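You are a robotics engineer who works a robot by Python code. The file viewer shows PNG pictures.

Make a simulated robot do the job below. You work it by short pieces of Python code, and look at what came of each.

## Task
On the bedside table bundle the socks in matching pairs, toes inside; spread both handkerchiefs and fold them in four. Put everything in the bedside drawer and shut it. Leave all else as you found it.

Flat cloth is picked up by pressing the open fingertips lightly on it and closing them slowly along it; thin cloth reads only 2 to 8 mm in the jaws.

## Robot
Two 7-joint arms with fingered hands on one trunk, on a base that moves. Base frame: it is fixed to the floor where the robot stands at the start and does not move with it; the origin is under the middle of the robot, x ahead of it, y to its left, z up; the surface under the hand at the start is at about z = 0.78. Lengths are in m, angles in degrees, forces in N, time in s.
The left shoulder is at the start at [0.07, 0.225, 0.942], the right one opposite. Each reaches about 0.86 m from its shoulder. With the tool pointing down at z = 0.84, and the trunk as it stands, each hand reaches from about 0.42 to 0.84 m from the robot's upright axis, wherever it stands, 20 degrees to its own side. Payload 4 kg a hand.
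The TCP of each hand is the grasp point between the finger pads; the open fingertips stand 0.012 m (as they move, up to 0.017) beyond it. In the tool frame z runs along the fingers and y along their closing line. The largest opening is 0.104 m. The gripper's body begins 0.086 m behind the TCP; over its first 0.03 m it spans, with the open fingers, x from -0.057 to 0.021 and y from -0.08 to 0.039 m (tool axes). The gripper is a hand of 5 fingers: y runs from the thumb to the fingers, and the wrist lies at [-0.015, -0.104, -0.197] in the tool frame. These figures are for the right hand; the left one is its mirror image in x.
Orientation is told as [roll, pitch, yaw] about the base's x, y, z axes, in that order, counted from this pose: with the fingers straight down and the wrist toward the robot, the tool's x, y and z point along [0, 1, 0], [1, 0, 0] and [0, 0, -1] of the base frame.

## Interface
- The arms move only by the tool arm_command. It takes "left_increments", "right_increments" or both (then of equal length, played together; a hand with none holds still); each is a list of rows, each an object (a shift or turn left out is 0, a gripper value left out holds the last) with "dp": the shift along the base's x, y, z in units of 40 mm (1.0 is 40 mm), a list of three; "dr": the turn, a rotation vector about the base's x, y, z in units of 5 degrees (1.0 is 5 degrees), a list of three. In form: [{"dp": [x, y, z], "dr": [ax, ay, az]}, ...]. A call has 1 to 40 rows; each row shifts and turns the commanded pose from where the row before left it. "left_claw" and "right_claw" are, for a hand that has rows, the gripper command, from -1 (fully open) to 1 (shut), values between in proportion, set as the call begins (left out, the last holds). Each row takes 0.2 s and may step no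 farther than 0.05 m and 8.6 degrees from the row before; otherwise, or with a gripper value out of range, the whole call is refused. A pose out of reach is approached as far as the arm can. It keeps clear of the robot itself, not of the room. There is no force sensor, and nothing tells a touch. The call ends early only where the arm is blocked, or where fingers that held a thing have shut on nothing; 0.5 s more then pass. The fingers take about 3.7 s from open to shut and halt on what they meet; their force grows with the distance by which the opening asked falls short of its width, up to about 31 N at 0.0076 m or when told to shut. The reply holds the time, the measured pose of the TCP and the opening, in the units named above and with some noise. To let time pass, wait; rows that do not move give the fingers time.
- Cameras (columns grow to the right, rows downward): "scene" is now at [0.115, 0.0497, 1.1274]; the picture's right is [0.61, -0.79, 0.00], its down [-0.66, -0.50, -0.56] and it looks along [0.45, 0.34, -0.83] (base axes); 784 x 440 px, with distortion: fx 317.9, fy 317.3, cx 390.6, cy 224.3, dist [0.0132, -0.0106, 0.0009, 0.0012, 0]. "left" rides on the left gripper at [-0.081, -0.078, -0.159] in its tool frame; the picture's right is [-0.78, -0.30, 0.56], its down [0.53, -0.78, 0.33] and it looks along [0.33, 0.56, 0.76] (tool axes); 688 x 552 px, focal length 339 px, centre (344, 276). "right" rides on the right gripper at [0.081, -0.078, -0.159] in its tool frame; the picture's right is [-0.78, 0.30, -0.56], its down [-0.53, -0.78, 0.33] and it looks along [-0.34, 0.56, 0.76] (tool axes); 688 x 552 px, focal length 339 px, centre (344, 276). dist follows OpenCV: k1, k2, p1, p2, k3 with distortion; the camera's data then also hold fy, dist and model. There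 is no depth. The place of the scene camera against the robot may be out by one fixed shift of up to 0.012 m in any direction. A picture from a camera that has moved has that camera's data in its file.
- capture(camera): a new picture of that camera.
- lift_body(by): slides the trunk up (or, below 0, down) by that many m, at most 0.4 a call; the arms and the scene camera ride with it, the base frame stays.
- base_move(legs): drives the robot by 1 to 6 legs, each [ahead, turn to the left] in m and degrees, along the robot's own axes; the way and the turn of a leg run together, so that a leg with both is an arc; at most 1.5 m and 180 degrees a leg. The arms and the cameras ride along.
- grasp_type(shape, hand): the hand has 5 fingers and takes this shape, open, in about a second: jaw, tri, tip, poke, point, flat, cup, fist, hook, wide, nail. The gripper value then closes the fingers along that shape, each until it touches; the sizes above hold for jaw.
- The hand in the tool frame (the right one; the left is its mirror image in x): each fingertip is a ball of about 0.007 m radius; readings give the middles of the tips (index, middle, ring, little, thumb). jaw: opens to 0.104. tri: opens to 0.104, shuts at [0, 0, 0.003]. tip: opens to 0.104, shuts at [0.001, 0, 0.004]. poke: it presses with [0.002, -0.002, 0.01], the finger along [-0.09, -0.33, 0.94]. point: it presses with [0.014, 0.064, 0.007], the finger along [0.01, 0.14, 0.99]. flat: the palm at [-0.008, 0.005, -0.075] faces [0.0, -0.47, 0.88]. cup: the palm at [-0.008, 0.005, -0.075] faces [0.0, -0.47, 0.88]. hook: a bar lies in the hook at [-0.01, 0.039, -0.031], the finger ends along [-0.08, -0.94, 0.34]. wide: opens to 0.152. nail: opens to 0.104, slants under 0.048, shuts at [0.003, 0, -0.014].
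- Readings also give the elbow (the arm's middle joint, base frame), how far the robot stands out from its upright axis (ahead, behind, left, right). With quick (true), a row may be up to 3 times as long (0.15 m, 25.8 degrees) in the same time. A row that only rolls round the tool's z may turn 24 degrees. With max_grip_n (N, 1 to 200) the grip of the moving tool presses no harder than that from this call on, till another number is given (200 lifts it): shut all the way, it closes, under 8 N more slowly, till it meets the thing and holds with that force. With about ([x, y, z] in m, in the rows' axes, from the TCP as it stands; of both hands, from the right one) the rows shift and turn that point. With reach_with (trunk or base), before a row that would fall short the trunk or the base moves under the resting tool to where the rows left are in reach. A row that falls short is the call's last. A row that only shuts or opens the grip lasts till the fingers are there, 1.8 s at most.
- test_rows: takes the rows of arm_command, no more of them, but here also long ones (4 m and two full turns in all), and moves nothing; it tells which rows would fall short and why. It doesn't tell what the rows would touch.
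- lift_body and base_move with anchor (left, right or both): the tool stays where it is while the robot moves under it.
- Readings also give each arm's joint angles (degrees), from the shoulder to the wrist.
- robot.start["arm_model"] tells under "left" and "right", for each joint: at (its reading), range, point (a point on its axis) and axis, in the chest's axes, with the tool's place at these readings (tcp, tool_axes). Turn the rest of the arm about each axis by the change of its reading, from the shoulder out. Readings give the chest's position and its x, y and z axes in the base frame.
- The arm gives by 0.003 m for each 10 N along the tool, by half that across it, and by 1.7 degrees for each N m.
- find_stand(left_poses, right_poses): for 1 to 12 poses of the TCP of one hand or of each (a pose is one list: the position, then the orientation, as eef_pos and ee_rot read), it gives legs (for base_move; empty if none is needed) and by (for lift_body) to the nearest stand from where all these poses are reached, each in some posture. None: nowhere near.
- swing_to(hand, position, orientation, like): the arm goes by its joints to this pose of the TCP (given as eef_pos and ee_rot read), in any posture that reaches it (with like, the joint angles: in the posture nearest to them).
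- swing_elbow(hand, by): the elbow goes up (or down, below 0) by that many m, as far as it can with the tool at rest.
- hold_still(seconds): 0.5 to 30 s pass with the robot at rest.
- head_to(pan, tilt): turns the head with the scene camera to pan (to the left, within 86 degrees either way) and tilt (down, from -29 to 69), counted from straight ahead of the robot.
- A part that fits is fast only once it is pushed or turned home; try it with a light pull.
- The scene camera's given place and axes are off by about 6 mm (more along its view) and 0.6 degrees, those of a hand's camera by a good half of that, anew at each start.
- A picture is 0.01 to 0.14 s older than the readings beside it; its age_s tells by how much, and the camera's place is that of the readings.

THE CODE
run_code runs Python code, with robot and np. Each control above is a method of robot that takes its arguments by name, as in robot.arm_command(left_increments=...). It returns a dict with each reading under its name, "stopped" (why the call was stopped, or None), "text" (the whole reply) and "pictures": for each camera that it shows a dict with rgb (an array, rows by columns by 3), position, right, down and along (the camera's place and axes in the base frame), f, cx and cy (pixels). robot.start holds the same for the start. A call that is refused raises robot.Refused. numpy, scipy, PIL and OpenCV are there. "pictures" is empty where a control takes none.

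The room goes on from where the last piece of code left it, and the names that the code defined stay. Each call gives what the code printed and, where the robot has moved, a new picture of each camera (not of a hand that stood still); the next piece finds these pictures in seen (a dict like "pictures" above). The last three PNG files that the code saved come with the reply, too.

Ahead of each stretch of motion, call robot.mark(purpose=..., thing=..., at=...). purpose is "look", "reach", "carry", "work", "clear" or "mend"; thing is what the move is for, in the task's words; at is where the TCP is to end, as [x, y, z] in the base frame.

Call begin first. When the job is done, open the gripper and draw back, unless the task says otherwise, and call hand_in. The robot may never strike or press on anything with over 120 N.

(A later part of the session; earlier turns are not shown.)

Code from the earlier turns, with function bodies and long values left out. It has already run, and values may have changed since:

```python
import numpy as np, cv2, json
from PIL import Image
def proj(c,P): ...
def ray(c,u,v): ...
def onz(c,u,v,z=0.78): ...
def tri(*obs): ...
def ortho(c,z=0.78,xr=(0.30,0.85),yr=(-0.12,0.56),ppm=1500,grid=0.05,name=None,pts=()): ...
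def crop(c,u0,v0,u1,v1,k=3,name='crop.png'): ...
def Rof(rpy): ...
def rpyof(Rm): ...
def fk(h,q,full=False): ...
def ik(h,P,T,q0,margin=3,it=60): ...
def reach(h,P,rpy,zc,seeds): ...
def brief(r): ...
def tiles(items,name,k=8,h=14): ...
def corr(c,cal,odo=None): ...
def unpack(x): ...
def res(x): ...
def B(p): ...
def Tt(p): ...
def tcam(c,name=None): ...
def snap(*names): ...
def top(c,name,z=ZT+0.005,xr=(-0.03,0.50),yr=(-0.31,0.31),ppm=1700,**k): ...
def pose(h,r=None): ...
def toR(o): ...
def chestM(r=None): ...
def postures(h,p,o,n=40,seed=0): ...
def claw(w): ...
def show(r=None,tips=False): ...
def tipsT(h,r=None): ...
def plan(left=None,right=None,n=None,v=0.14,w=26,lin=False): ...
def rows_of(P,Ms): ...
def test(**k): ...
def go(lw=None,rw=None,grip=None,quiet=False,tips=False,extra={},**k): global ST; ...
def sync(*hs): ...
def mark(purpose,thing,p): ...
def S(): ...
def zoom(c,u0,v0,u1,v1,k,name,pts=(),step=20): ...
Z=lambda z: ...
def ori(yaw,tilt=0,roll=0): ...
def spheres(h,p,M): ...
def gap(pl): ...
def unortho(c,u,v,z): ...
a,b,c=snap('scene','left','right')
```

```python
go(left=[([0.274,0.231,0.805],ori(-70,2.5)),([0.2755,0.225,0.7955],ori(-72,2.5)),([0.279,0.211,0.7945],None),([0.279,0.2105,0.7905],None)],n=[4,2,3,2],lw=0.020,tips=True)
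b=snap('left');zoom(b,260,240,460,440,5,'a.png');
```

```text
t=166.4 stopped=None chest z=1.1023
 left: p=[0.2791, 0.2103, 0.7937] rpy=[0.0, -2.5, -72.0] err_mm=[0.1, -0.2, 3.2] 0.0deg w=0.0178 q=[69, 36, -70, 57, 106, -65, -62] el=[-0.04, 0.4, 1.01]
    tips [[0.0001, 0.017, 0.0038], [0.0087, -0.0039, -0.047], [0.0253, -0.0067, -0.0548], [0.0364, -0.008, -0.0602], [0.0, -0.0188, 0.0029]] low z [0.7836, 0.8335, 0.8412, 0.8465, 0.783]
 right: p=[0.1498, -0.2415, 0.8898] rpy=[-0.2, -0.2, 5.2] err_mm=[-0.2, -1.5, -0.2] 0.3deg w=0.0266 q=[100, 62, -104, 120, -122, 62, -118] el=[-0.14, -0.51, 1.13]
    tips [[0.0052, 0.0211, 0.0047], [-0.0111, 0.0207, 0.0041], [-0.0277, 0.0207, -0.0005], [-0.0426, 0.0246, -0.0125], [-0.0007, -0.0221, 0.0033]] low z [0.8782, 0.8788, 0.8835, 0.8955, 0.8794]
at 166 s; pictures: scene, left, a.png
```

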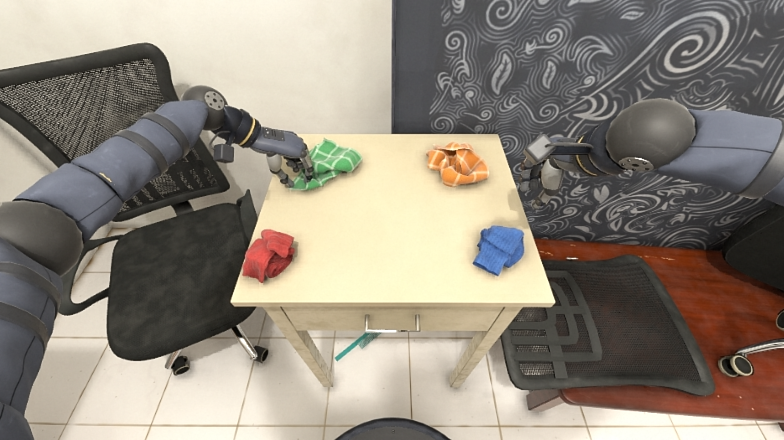

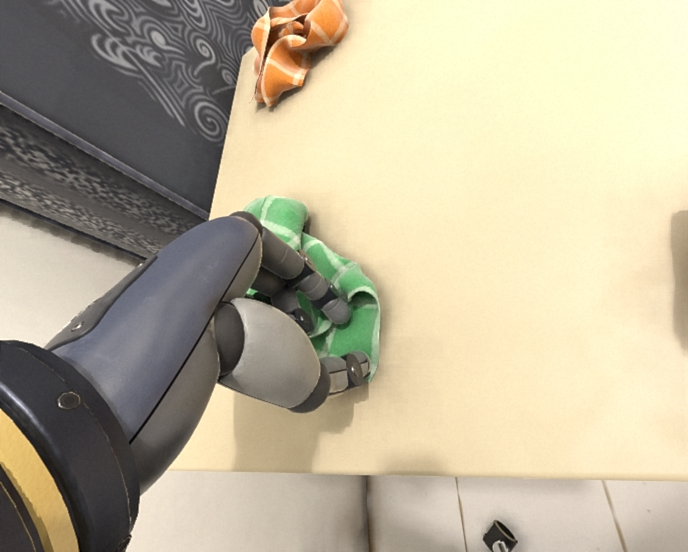

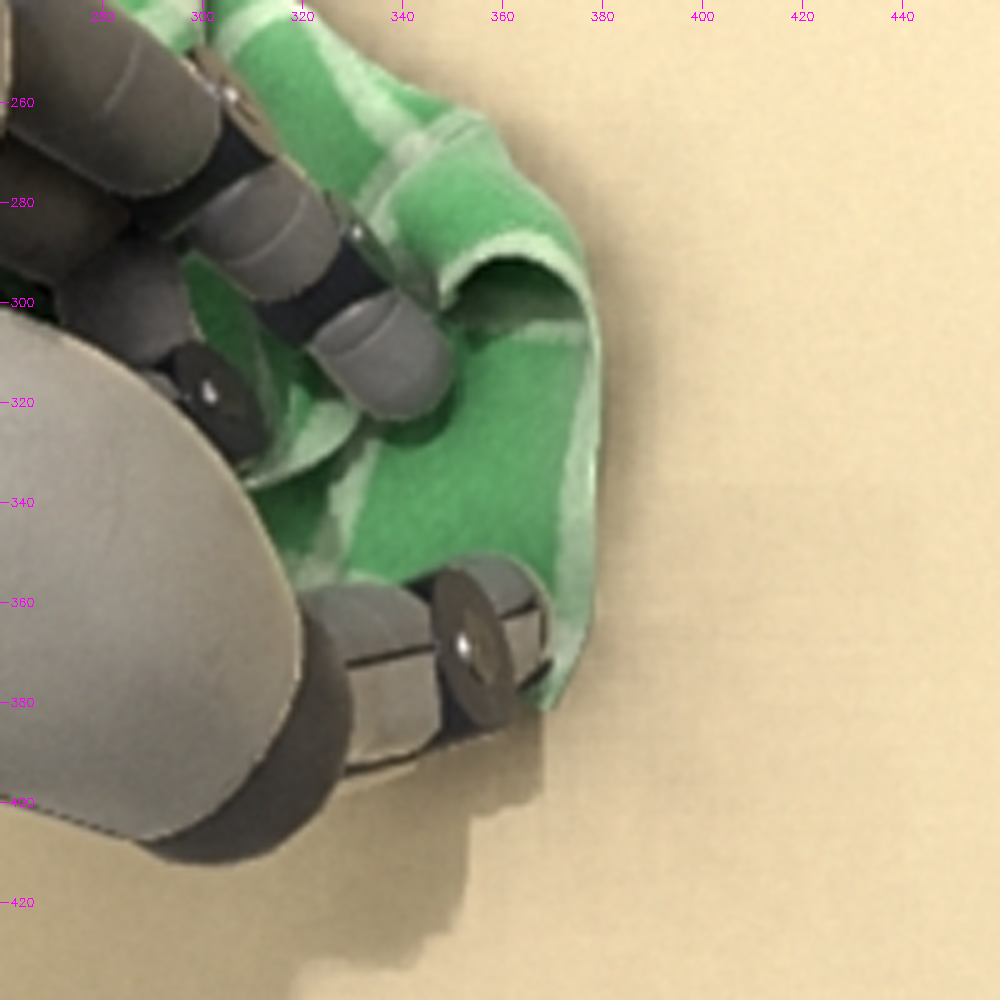

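```python
go(left=[([0.279,0.2105,0.7922],None),([0.279,0.2105,0.7927],None)],n=[1,5],lw=0,grip=12,tips=True)
b=snap('left');zoom(b,260,240,460,440,5,'a.png');
mark('work','lift the green handkerchief by its corner',[0.2,0.05,1.10])
go(left=[([0.274,0.208,0.835],None)],n=4,tips=True)
b=snap('left');zoom(b,260,240,460,440,5,'b.png');
```

```text
t=168.1 stopped=None chest z=1.1022
 left: p=[0.2792, 0.2101, 0.7937] rpy=[-0.1, -2.5, -72.0] err_mm=[0.2, -0.4, 1.0] 0.1deg w=0.0 q=[69, 36, -70, 57, 106, -65, -62] el=[-0.04, 0.4, 1.01]
    tips [[-0.0025, 0.0033, 0.0043], [0.0092, -0.004, -0.0499], [0.0247, -0.0067, -0.0584], [0.0352, -0.0087, -0.0643], [0.0012, -0.0043, 0.0043]] low z [0.7826, 0.8364, 0.8447, 0.8505, 0.7822]
 right: p=[0.15, -0.2416, 0.8896] rpy=[-0.2, -0.2, 5.2] err_mm=[0.0, -1.6, -0.4] 0.3deg w=0.0266 q=[100, 62, -104, 120, -122, 62, -118] el=[-0.14, -0.51, 1.13]
    tips [[0.0052, 0.0211, 0.0047], [-0.0111, 0.0207, 0.0041], [-0.0277, 0.0207, -0.0005], [-0.0426, 0.0246, -0.0125], [-0.0007, -0.0221, 0.0033]] low z [0.878, 0.8786, 0.8833, 0.8953, 0.8792]
t=169.6 stopped=None chest z=1.1022
 left: p=[0.2741, 0.2075, 0.8358] rpy=[-0.1, -2.5, -72.0] err_mm=[0.1, -0.5, 0.8] 0.1deg w=0.0 q=[72, 39, -69, 62, 106, -68, -57] el=[-0.04, 0.41, 1.02]
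    tips [[-0.0016, 0.0053, 0.0042], [0.0092, -0.004, -0.0499], [0.0247, -0.0067, -0.0584], [0.0352, -0.0087, -0.0643], [0.0002, -0.0057, 0.0023]] low z [0.8248, 0.8785, 0.8868, 0.8926, 0.8263]
 right: p=[0.1502, -0.2414, 0.8895] rpy=[-0.2, -0.1, 5.2] err_mm=[0.2, -1.4, -0.5] 0.3deg w=0.0266 q=[100, 62, -104, 120, -122, 62, -118] el=[-0.14, -0.51, 1.13]
    tips [[0.0052, 0.0211, 0.0047], [-0.0111, 0.0207, 0.0041], [-0.0277, 0.0207, -0.0005], [-0.0426, 0.0246, -0.0125], [-0.0007, -0.0221, 0.0033]] low z [0.8778, 0.8785, 0.8831, 0.8952, 0.8792]
at 170 s; pictures: scene, left, a.png, b.png
```

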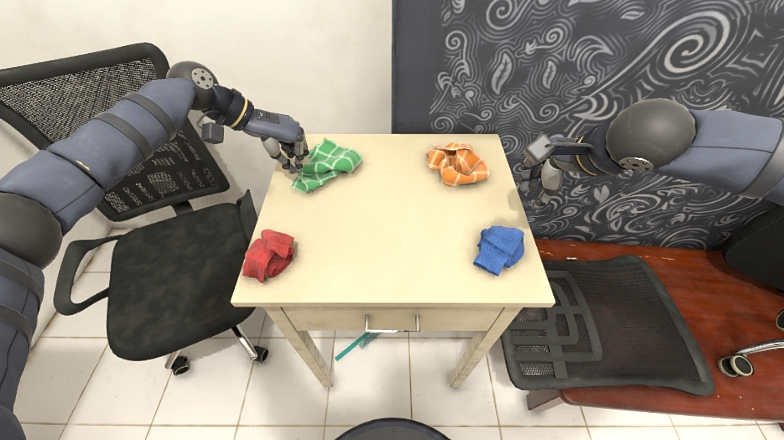

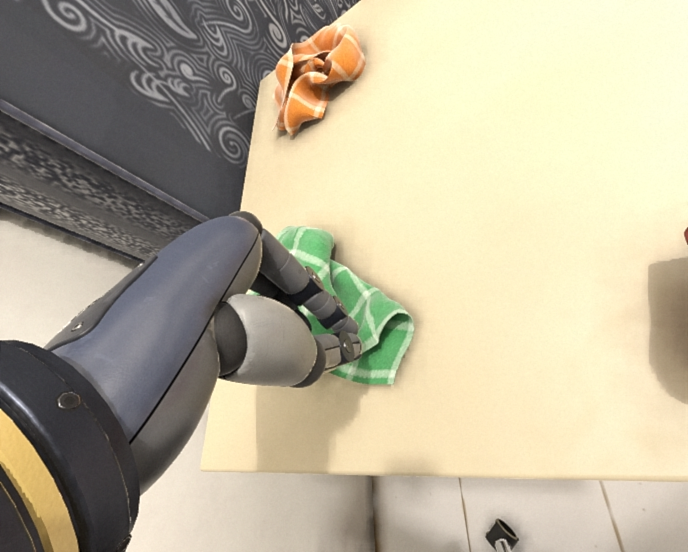

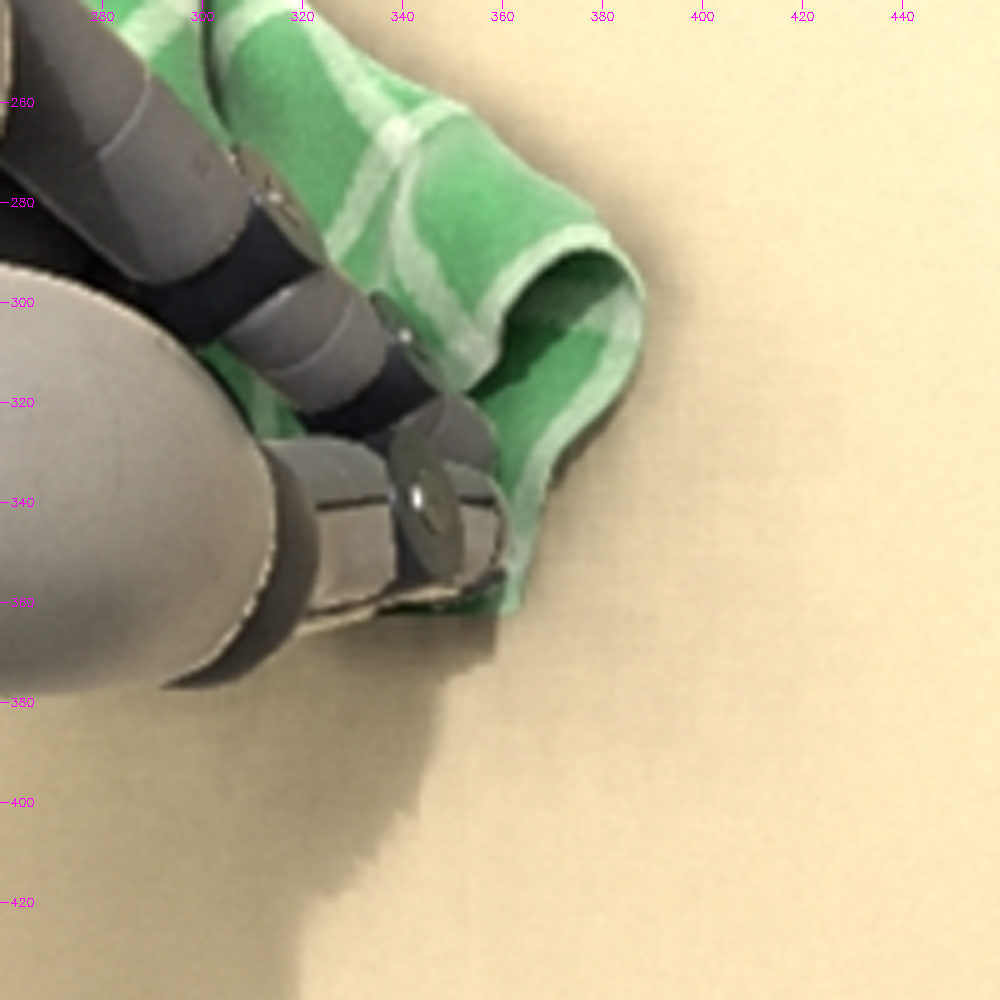

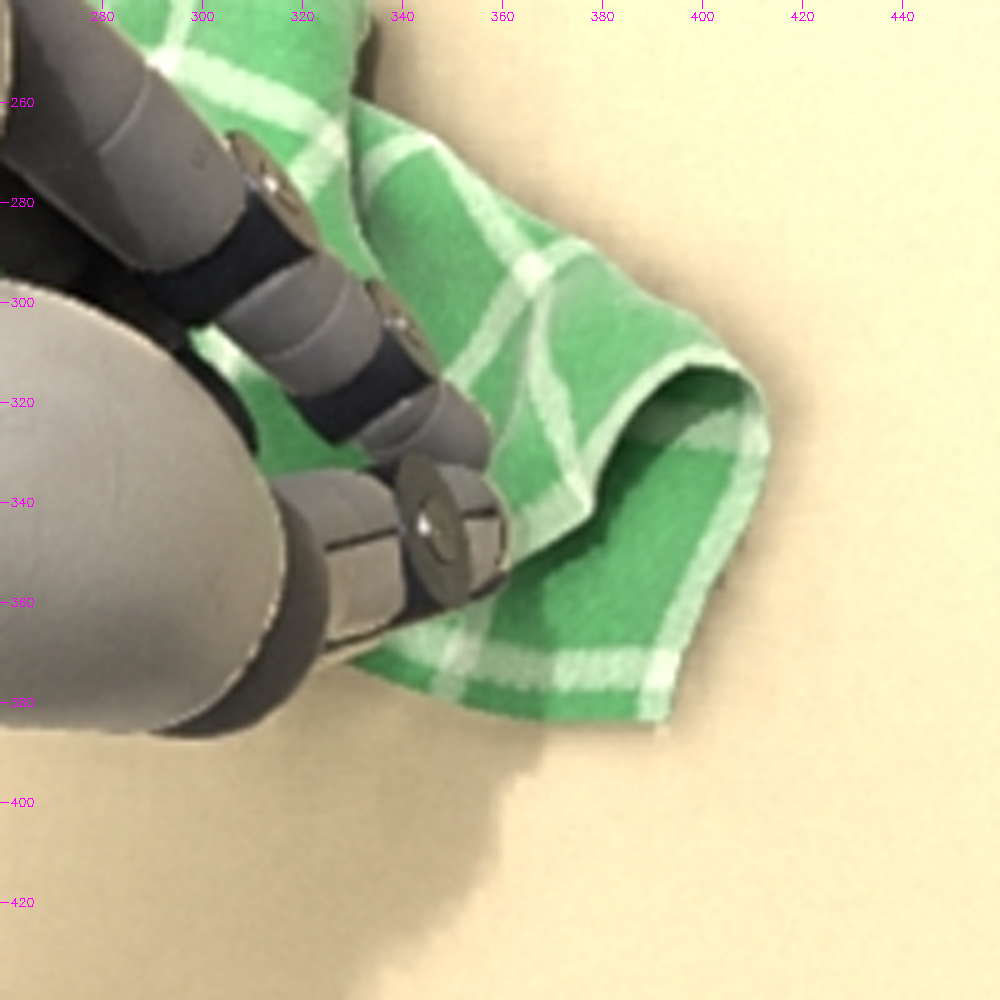

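```python
a,b,c=snap('scene','left','right')
top(b,'b.png',z=0.783,xr=(0.20,0.36),yr=(0.13,0.30),ppm=5500,grid=0.01);
print([onz(b,*p,0.78).round(4) for p in [(202,470),(400,474),(680,481)]])
```

```text
[array([0.4674, 0.2782, 0.78  ]), array([0.2737, 0.2782, 0.78  ]), array([0.1463, 0.2786, 0.78  ])]
at 170 s; pictures: b.png
```

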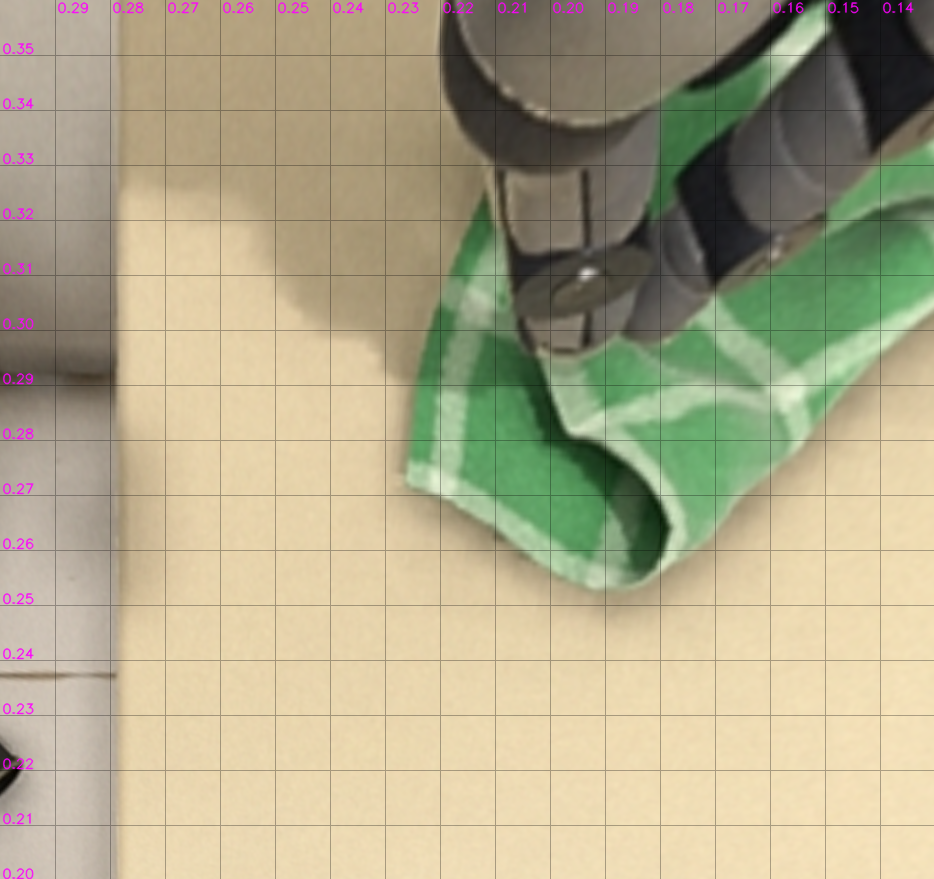

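```python
def at_index(p,M,w): return np.asarray(p,float)-M@np.array([0,w/2+0.007,0.004])
w=0.042
M0=ori(-70,-5);M1=ori(-58,-4);M2=ori(-55,42)
zc=0.7825+0.007
k=dict(left=[(at_index([0.274,0.214,zc+0.014],M0,w),M0),(at_index([0.276,0.208,zc+0.003],M0,w),M0),(at_index([0.279,0.196,zc+0.002],M0,w),M0),(at_index([0.279,0.196,zc-0.002],M0,w),M0)],n=[7,2,2,2])
k2=dict(left=[(at_index([0.215,0.2745,zc-0.002],M1,w),M1)],n=[9])
test(left=k['left']+k2['left']+[(np.array([0.209,0.29,0.785]),M2),(np.array([0.22,0.25,0.90]),M2),(np.array([0.22,0.10,1.10]),ori(-45,42))],n=[7,2,2,2,9,8,4,6],lin=True)
mark('work','slide the green corner over the table edge',[0.20,0.30,0.795])
go(**k,lw=w,tips=True)
b=snap('left');zoom(b,260,220,460,420,5,'a.png');
go(**k2,tips=True)
a,b,c=snap('scene','left','right');zoom(b,240,200,460,420,4,'b.png');top(b,'c.png',z=0.782,xr=(0.15,0.33),yr=(0.17,0.35),ppm=5000,grid=0.01);
```

```text
TEST 40 rows: every row is in reach
left fingertips at the last pose, as now bent (base frame): [[0.619, 0.316, 1.1], [0.598, 0.355, 1.134], [0.605, 0.371, 1.138], [0.611, 0.382, 1.142], [0.615, 0.324, 1.093]]
t=172.6 stopped=None chest z=1.1022
 left: p=[0.2699, 0.2207, 0.7952] rpy=[0.2, 4.7, -70.0] err_mm=[0.3, -1.2, 1.3] 0.4deg w=0.0416 q=[72, 38, -74, 61, 101, -66, -54] el=[-0.04, 0.41, 1.02]
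    tips [[0.0002, 0.0279, 0.0035], [0.0088, -0.0042, -0.0466], [0.0253, -0.0067, -0.0553], [0.037, -0.0077, -0.062], [-0.0008, -0.0286, 0.0034]] low z [0.7824, 0.835, 0.844, 0.8508, 0.7872]
 right: p=[0.1499, -0.2415, 0.8897] rpy=[-0.2, -0.2, 5.2] err_mm=[-0.1, -1.5, -0.3] 0.3deg w=0.0266 q=[100, 62, -104, 120, -122, 62, -118] el=[-0.14, -0.51, 1.13]
    tips [[0.0052, 0.0211, 0.0047], [-0.0111, 0.0207, 0.0041], [-0.0277, 0.0207, -0.0005], [-0.0426, 0.0246, -0.0125], [-0.0007, -0.0221, 0.0033]] low z [0.8781, 0.8787, 0.8834, 0.8954, 0.8793]
t=174.8 stopped=None chest z=1.1022
 left: p=[0.2009, 0.2971, 0.7947] rpy=[0.2, 3.9, -58.0] err_mm=[0.5, -0.9, 1.3] 0.2deg w=0.042 q=[65, 58, -72, 84, 98, -58, -40] el=[-0.12, 0.49, 1.03]
    tips [[0.0, 0.0286, 0.0045], [0.0088, -0.0042, -0.0466], [0.0253, -0.0067, -0.0553], [0.037, -0.0077, -0.062], [-0.0008, -0.0286, 0.0034]] low z [0.7813, 0.8345, 0.8434, 0.8502, 0.7863]
 right: p=[0.1499, -0.2416, 0.8896] rpy=[-0.2, -0.2, 5.2] err_mm=[-0.1, -1.6, -0.4] 0.3deg w=0.0266 q=[100, 62, -104, 120, -122, 62, -118] el=[-0.14, -0.51, 1.13]
    tips [[0.0052, 0.0211, 0.0047], [-0.0111, 0.0207, 0.0041], [-0.0277, 0.0207, -0.0005], [-0.0426, 0.0246, -0.0125], [-0.0007, -0.0221, 0.0033]] low z [0.878, 0.8786, 0.8833, 0.8953, 0.8792]
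at 175 s; pictures: scene, left, a.png, b.png, c.png
```

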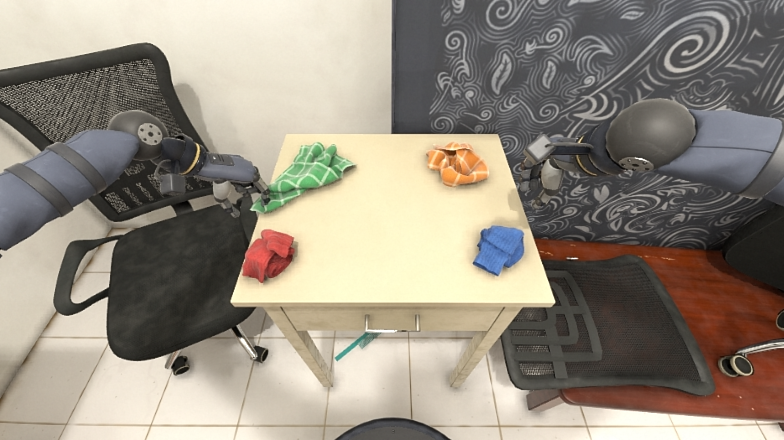

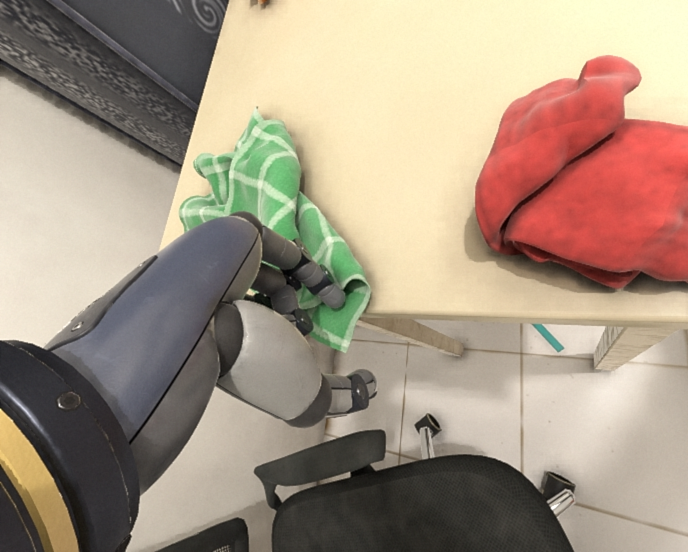

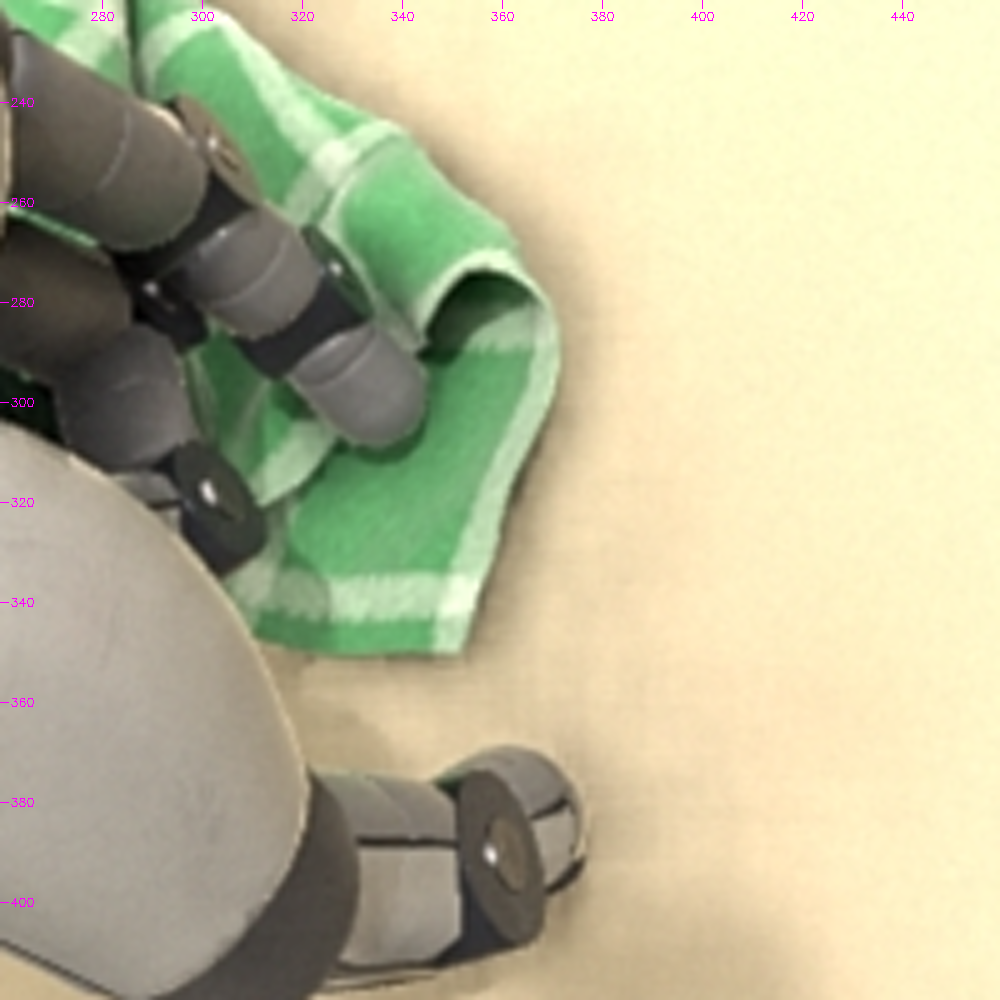

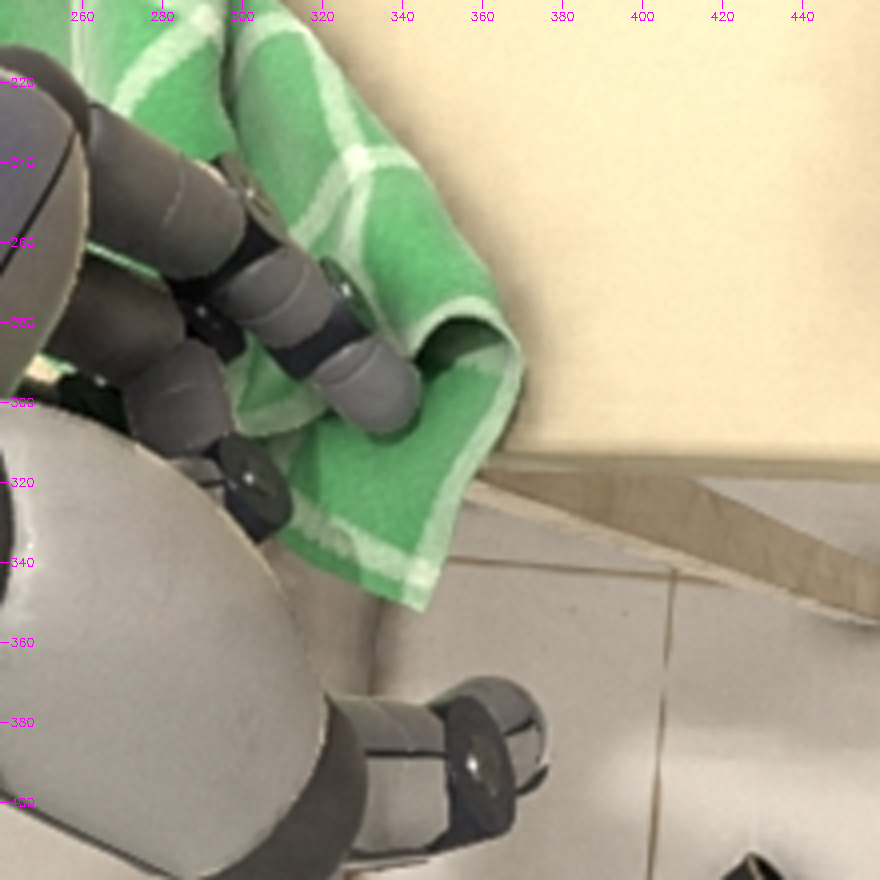

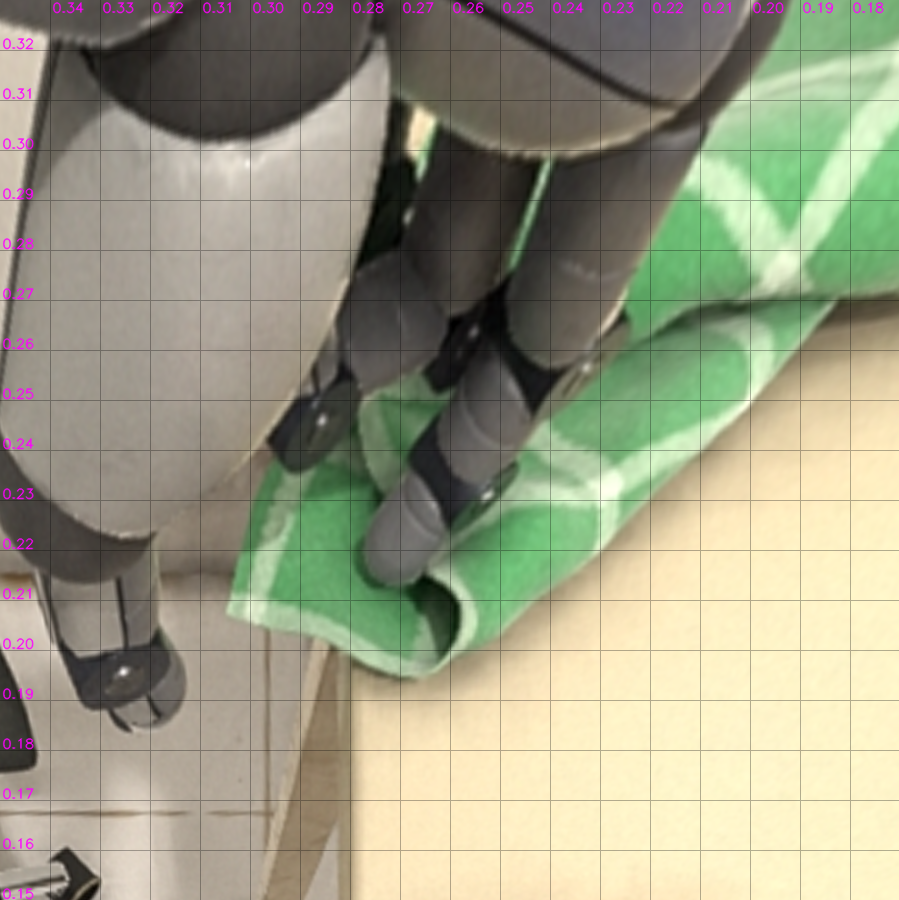

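```python
show()
Ma=ori(-57,20);M2=ori(-57,42)
mark('reach','overhanging corner of the green handkerchief',[0.218,0.287,0.784])
go(left=[(at_index([0.217,0.275,zc+0.006],Ma,w),Ma),(np.array([0.2175,0.2875,0.784]),M2)],n=[5,5],tips=True)
b=snap('left');zoom(b,240,220,460,440,4,'a.png');
go(left=[(None,None)],n=7,lw=0,grip=12,tips=True)
b=snap('left');zoom(b,240,220,460,440,4,'b.png');
```

```text
t=174.8 stopped=None chest z=1.1022
 left: p=[0.2009, 0.2971, 0.7947] rpy=[0.2, 3.9, -58.0] err_mm=[0.5, -0.9, 1.3] 0.2deg w=0.042 q=[65, 58, -72, 84, 98, -58, -40] el=[-0.12, 0.49, 1.03]
 right: p=[0.1499, -0.2416, 0.8896] rpy=[-0.2, -0.2, 5.2] err_mm=[-0.1, -1.6, -0.4] 0.3deg w=0.0266 q=[100, 62, -104, 120, -122, 62, -118] el=[-0.14, -0.51, 1.13]
t=177.3 stopped=None chest z=1.1015
 left: p=[0.2171, 0.2873, 0.7842] rpy=[-0.4, -42.1, -56.9] err_mm=[-0.4, -0.2, 0.2] 0.4deg w=0.0416 q=[30, 54, -39, 71, 147, -51, -96] el=[-0.19, 0.48, 0.93]
    tips [[-0.0006, 0.0282, 0.0039], [0.0088, -0.0042, -0.0466], [0.0253, -0.0067, -0.0553], [0.037, -0.0077, -0.062], [-0.0008, -0.0286, 0.0034]] low z [0.7932, 0.8089, 0.8136, 0.8178, 0.7555]
 right: p=[0.1501, -0.2414, 0.8896] rpy=[-0.2, -0.2, 5.2] err_mm=[0.1, -1.4, -0.4] 0.3deg w=0.0266 q=[100, 62, -104, 120, -122, 62, -118] el=[-0.14, -0.51, 1.12]
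    tips [[0.0052, 0.0211, 0.0047], [-0.0111, 0.0207, 0.0041], [-0.0277, 0.0207, -0.0005], [-0.0426, 0.0246, -0.0125], [-0.0007, -0.0221, 0.0033]] low z [0.878, 0.8786, 0.8833, 0.8953, 0.8792]
t=181.2 stopped=None chest z=1.1015
 left: p=[0.2174, 0.2873, 0.7869] rpy=[-0.3, -42.2, -56.9] err_mm=[-0.1, -0.2, 2.9] 0.3deg w=0.0 q=[30, 54, -39, 72, 147, -51, -96] el=[-0.19, 0.48, 0.94]
    tips [[-0.0035, 0.006, 0.0046], [0.0089, -0.0033, -0.0562], [0.0253, -0.005, -0.0617], [0.0371, -0.0071, -0.0679], [0.0011, -0.0061, 0.0033]] low z [0.7805, 0.8193, 0.8222, 0.8253, 0.7734]
 right: p=[0.1498, -0.2415, 0.8897] rpy=[-0.2, -0.2, 5.2] err_mm=[-0.2, -1.5, -0.3] 0.3deg w=0.0266 q=[100, 62, -104, 120, -122, 62, -118] el=[-0.14, -0.51, 1.12]
    tips [[0.0052, 0.0211, 0.0047], [-0.0111, 0.0207, 0.0041], [-0.0277, 0.0207, -0.0005], [-0.0426, 0.0246, -0.0125], [-0.0007, -0.0221, 0.0033]] low z [0.8781, 0.8787, 0.8834, 0.8954, 0.8793]
at 181 s; pictures: scene, left, a.png, b.png
```

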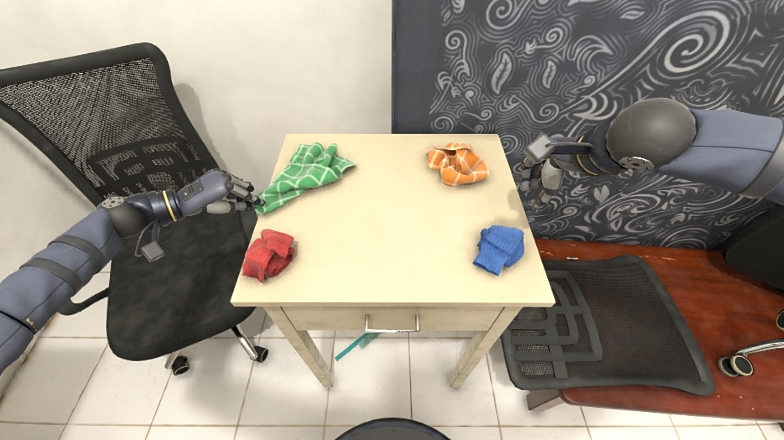

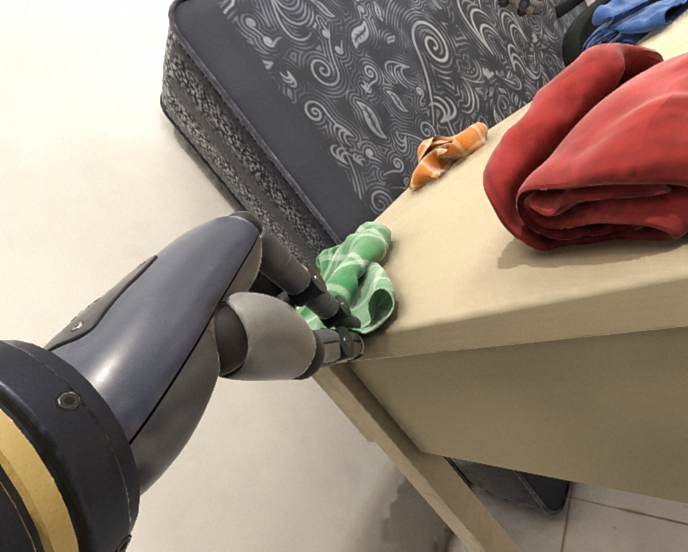

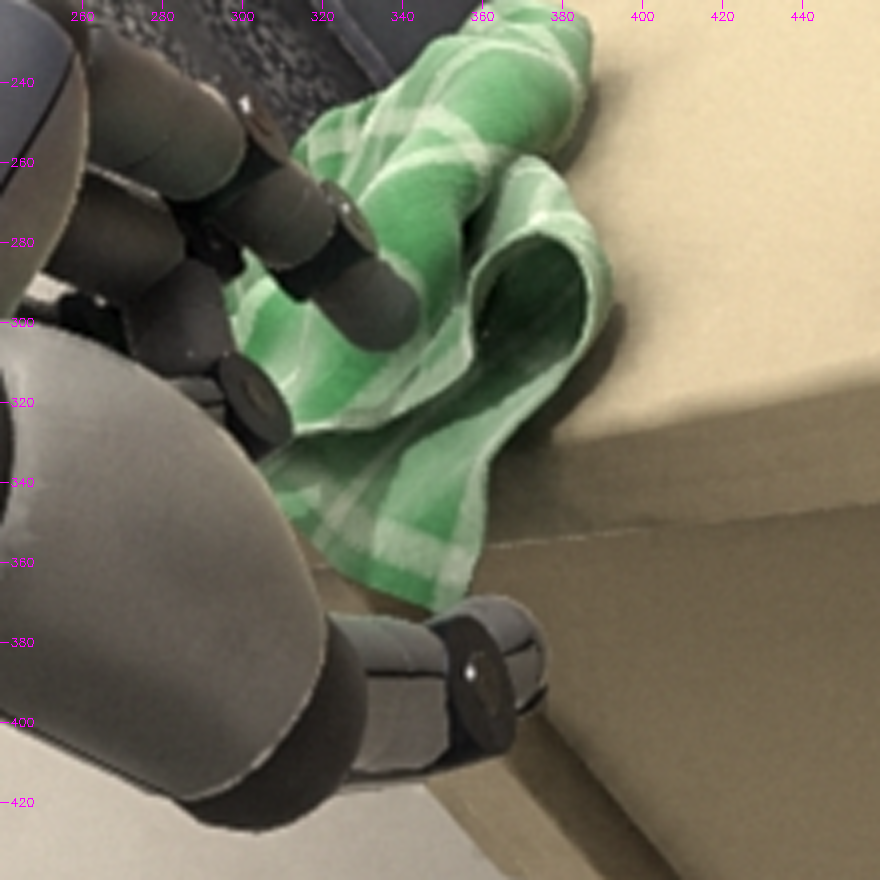

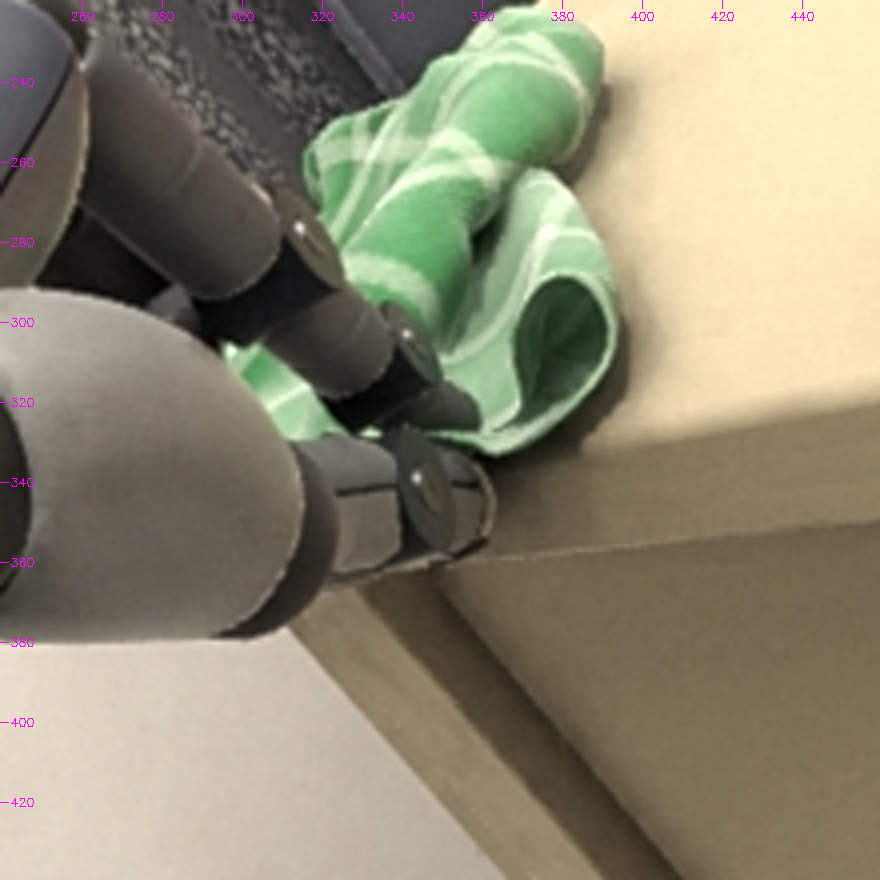

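```python
mark('work','lift the green handkerchief by its corner',[0.2,0.05,1.10])
go(left=[([0.217,0.289,0.81],None),([0.225,0.262,0.865],ori(-52,40))],n=[3,4],tips=True)
a,b,c=snap('scene','left','right');zoom(b,260,220,480,440,4,'a.png');zoom(a,200,100,380,230,6,'b.png');
```

```text
t=183.2 stopped=None chest z=1.1022
 left: p=[0.2251, 0.2617, 0.865] rpy=[0.2, -40.3, -52.0] err_mm=[0.1, -0.3, 0.0] 0.4deg w=0.0 q=[32, 60, -36, 88, 135, -37, -75] el=[-0.19, 0.5, 0.96]
    tips [[-0.0016, 0.006, 0.0053], [0.0086, -0.0032, -0.0582], [0.0249, -0.0051, -0.0652], [0.0374, -0.0057, -0.0709], [0.0025, -0.0054, 0.0036]] low z [0.8578, 0.9003, 0.9045, 0.9085, 0.8518]
 right: p=[0.1501, -0.2413, 0.8896] rpy=[-0.2, -0.2, 5.2] err_mm=[0.1, -1.3, -0.4] 0.3deg w=0.0266 q=[100, 62, -104, 120, -122, 62, -118] el=[-0.14, -0.51, 1.13]
    tips [[0.0052, 0.0211, 0.0047], [-0.0111, 0.0207, 0.0041], [-0.0277, 0.0207, -0.0005], [-0.0426, 0.0246, -0.0125], [-0.0007, -0.0221, 0.0033]] low z [0.878, 0.8786, 0.8833, 0.8953, 0.8792]
at 183 s; pictures: scene, left, a.png, b.png
```

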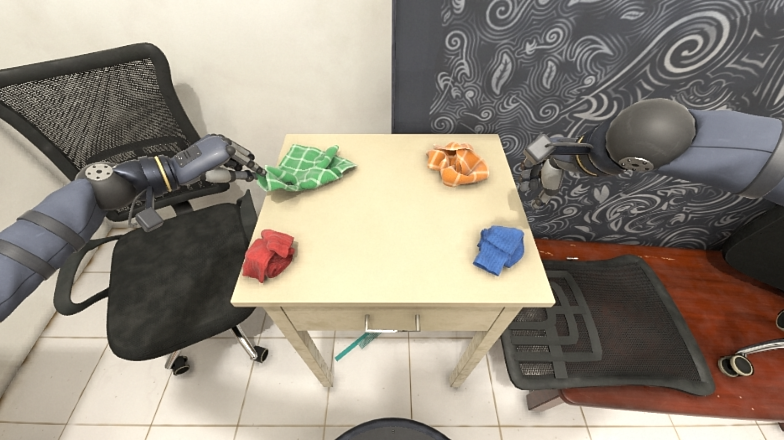

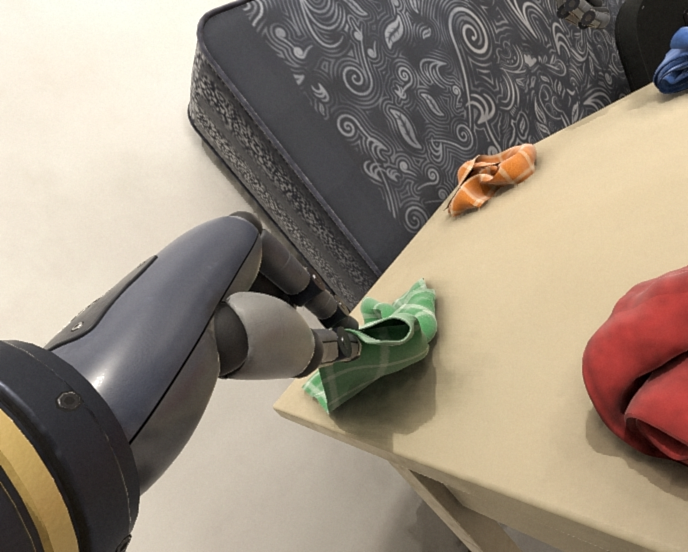

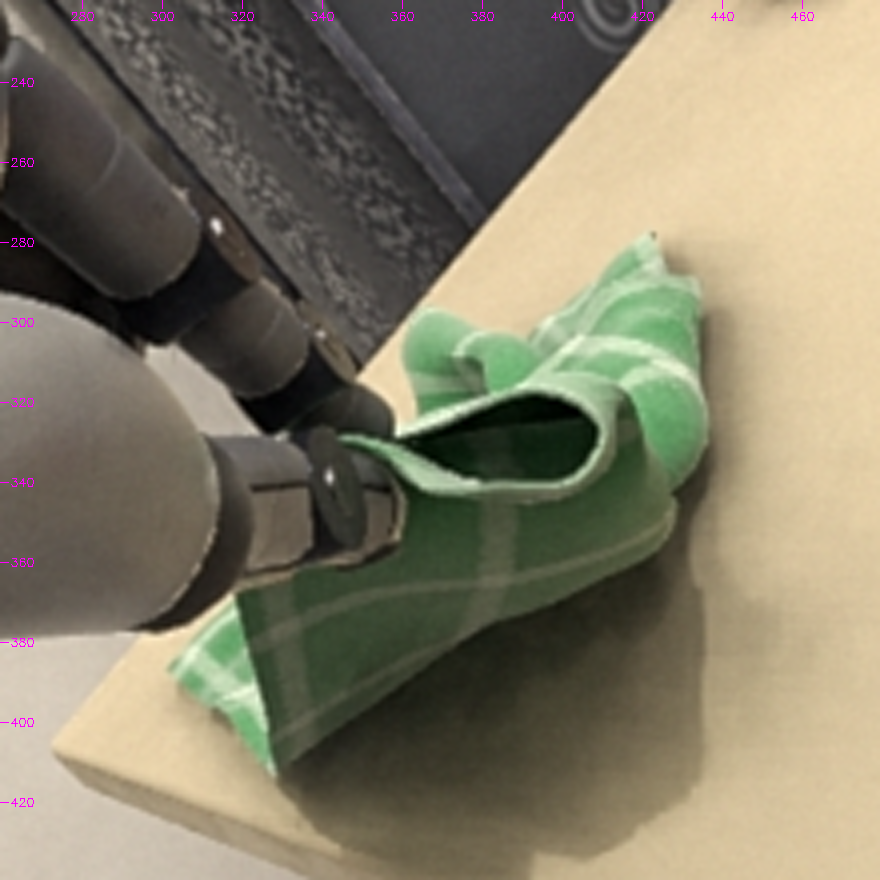

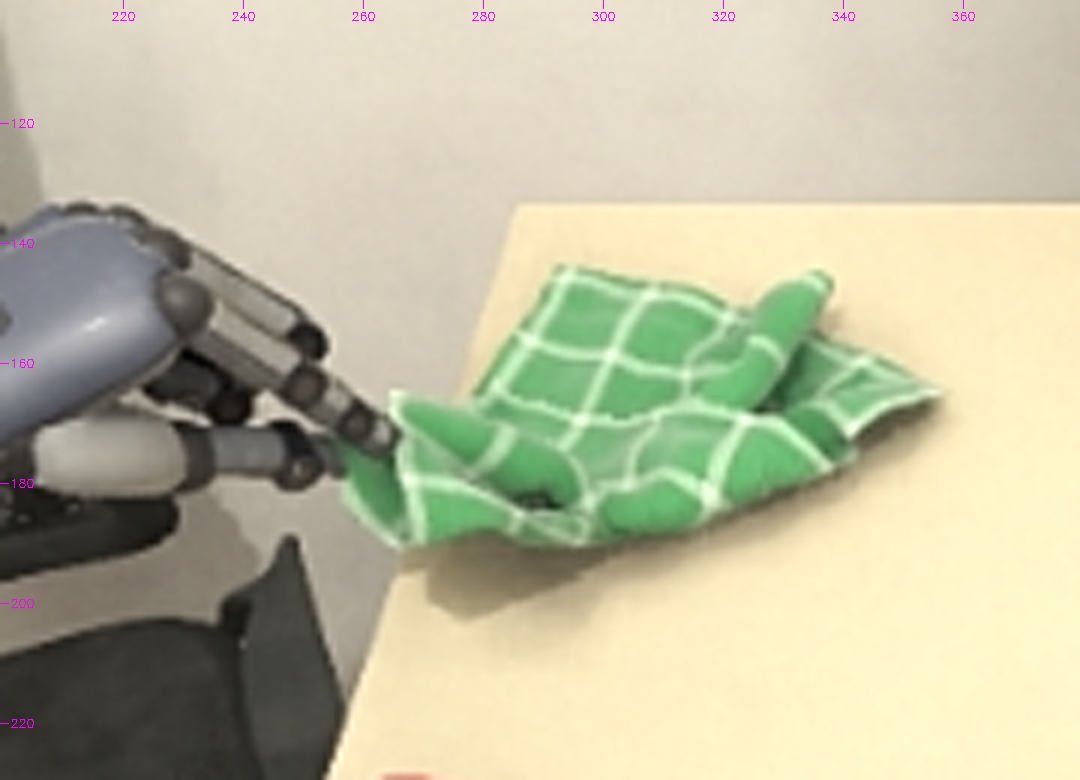

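```python
k=dict(left=[([0.25,0.19,1.0],ori(-48,42)),([0.21,0.08,1.125],ori(-45,45))],n=[7,8])
test(**k); go(**k,tips=True)
robot.hold_still(seconds=1.0)
a,b,c=snap('scene','left','right');zoom(a,250,40,450,260,5,'b.png');Image.fromarray(c['rgb']).save('a.png');Image.fromarray(b['rgb']).save('c.png')
```

```text
TEST 15 rows: every row is in reach
left fingertips at the last pose, as now bent (base frame): [[0.609, 0.297, 1.126], [0.584, 0.342, 1.164], [0.592, 0.358, 1.168], [0.597, 0.369, 1.171], [0.607, 0.306, 1.119]]
t=186.6 stopped=None chest z=1.1023
 left: p=[0.2101, 0.0799, 1.1256] rpy=[0.1, -44.8, -45.0] err_mm=[0.1, -0.1, 0.6] 0.2deg w=0.0 q=[81, 54, -62, 114, 66, -32, 26] el=[-0.1, 0.48, 1.08]
    tips [[-0.0016, 0.006, 0.0053], [0.0086, -0.0032, -0.0582], [0.0249, -0.0051, -0.0652], [0.0374, -0.0057, -0.0709], [0.0025, -0.0054, 0.0036]] low z [1.1191, 1.1577, 1.1613, 1.1649, 1.1122]
 right: p=[0.1501, -0.2415, 0.8895] rpy=[-0.2, -0.2, 5.2] err_mm=[0.1, -1.5, -0.5] 0.3deg w=0.0266 q=[100, 62, -104, 120, -122, 62, -118] el=[-0.14, -0.51, 1.13]
    tips [[0.0052, 0.0211, 0.0047], [-0.0111, 0.0207, 0.0041], [-0.0277, 0.0207, -0.0005], [-0.0426, 0.0246, -0.0125], [-0.0007, -0.0221, 0.0033]] low z [0.8779, 0.8785, 0.8832, 0.8952, 0.8791]
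at 188 s; pictures: scene, left, b.png, a.png, c.png
```

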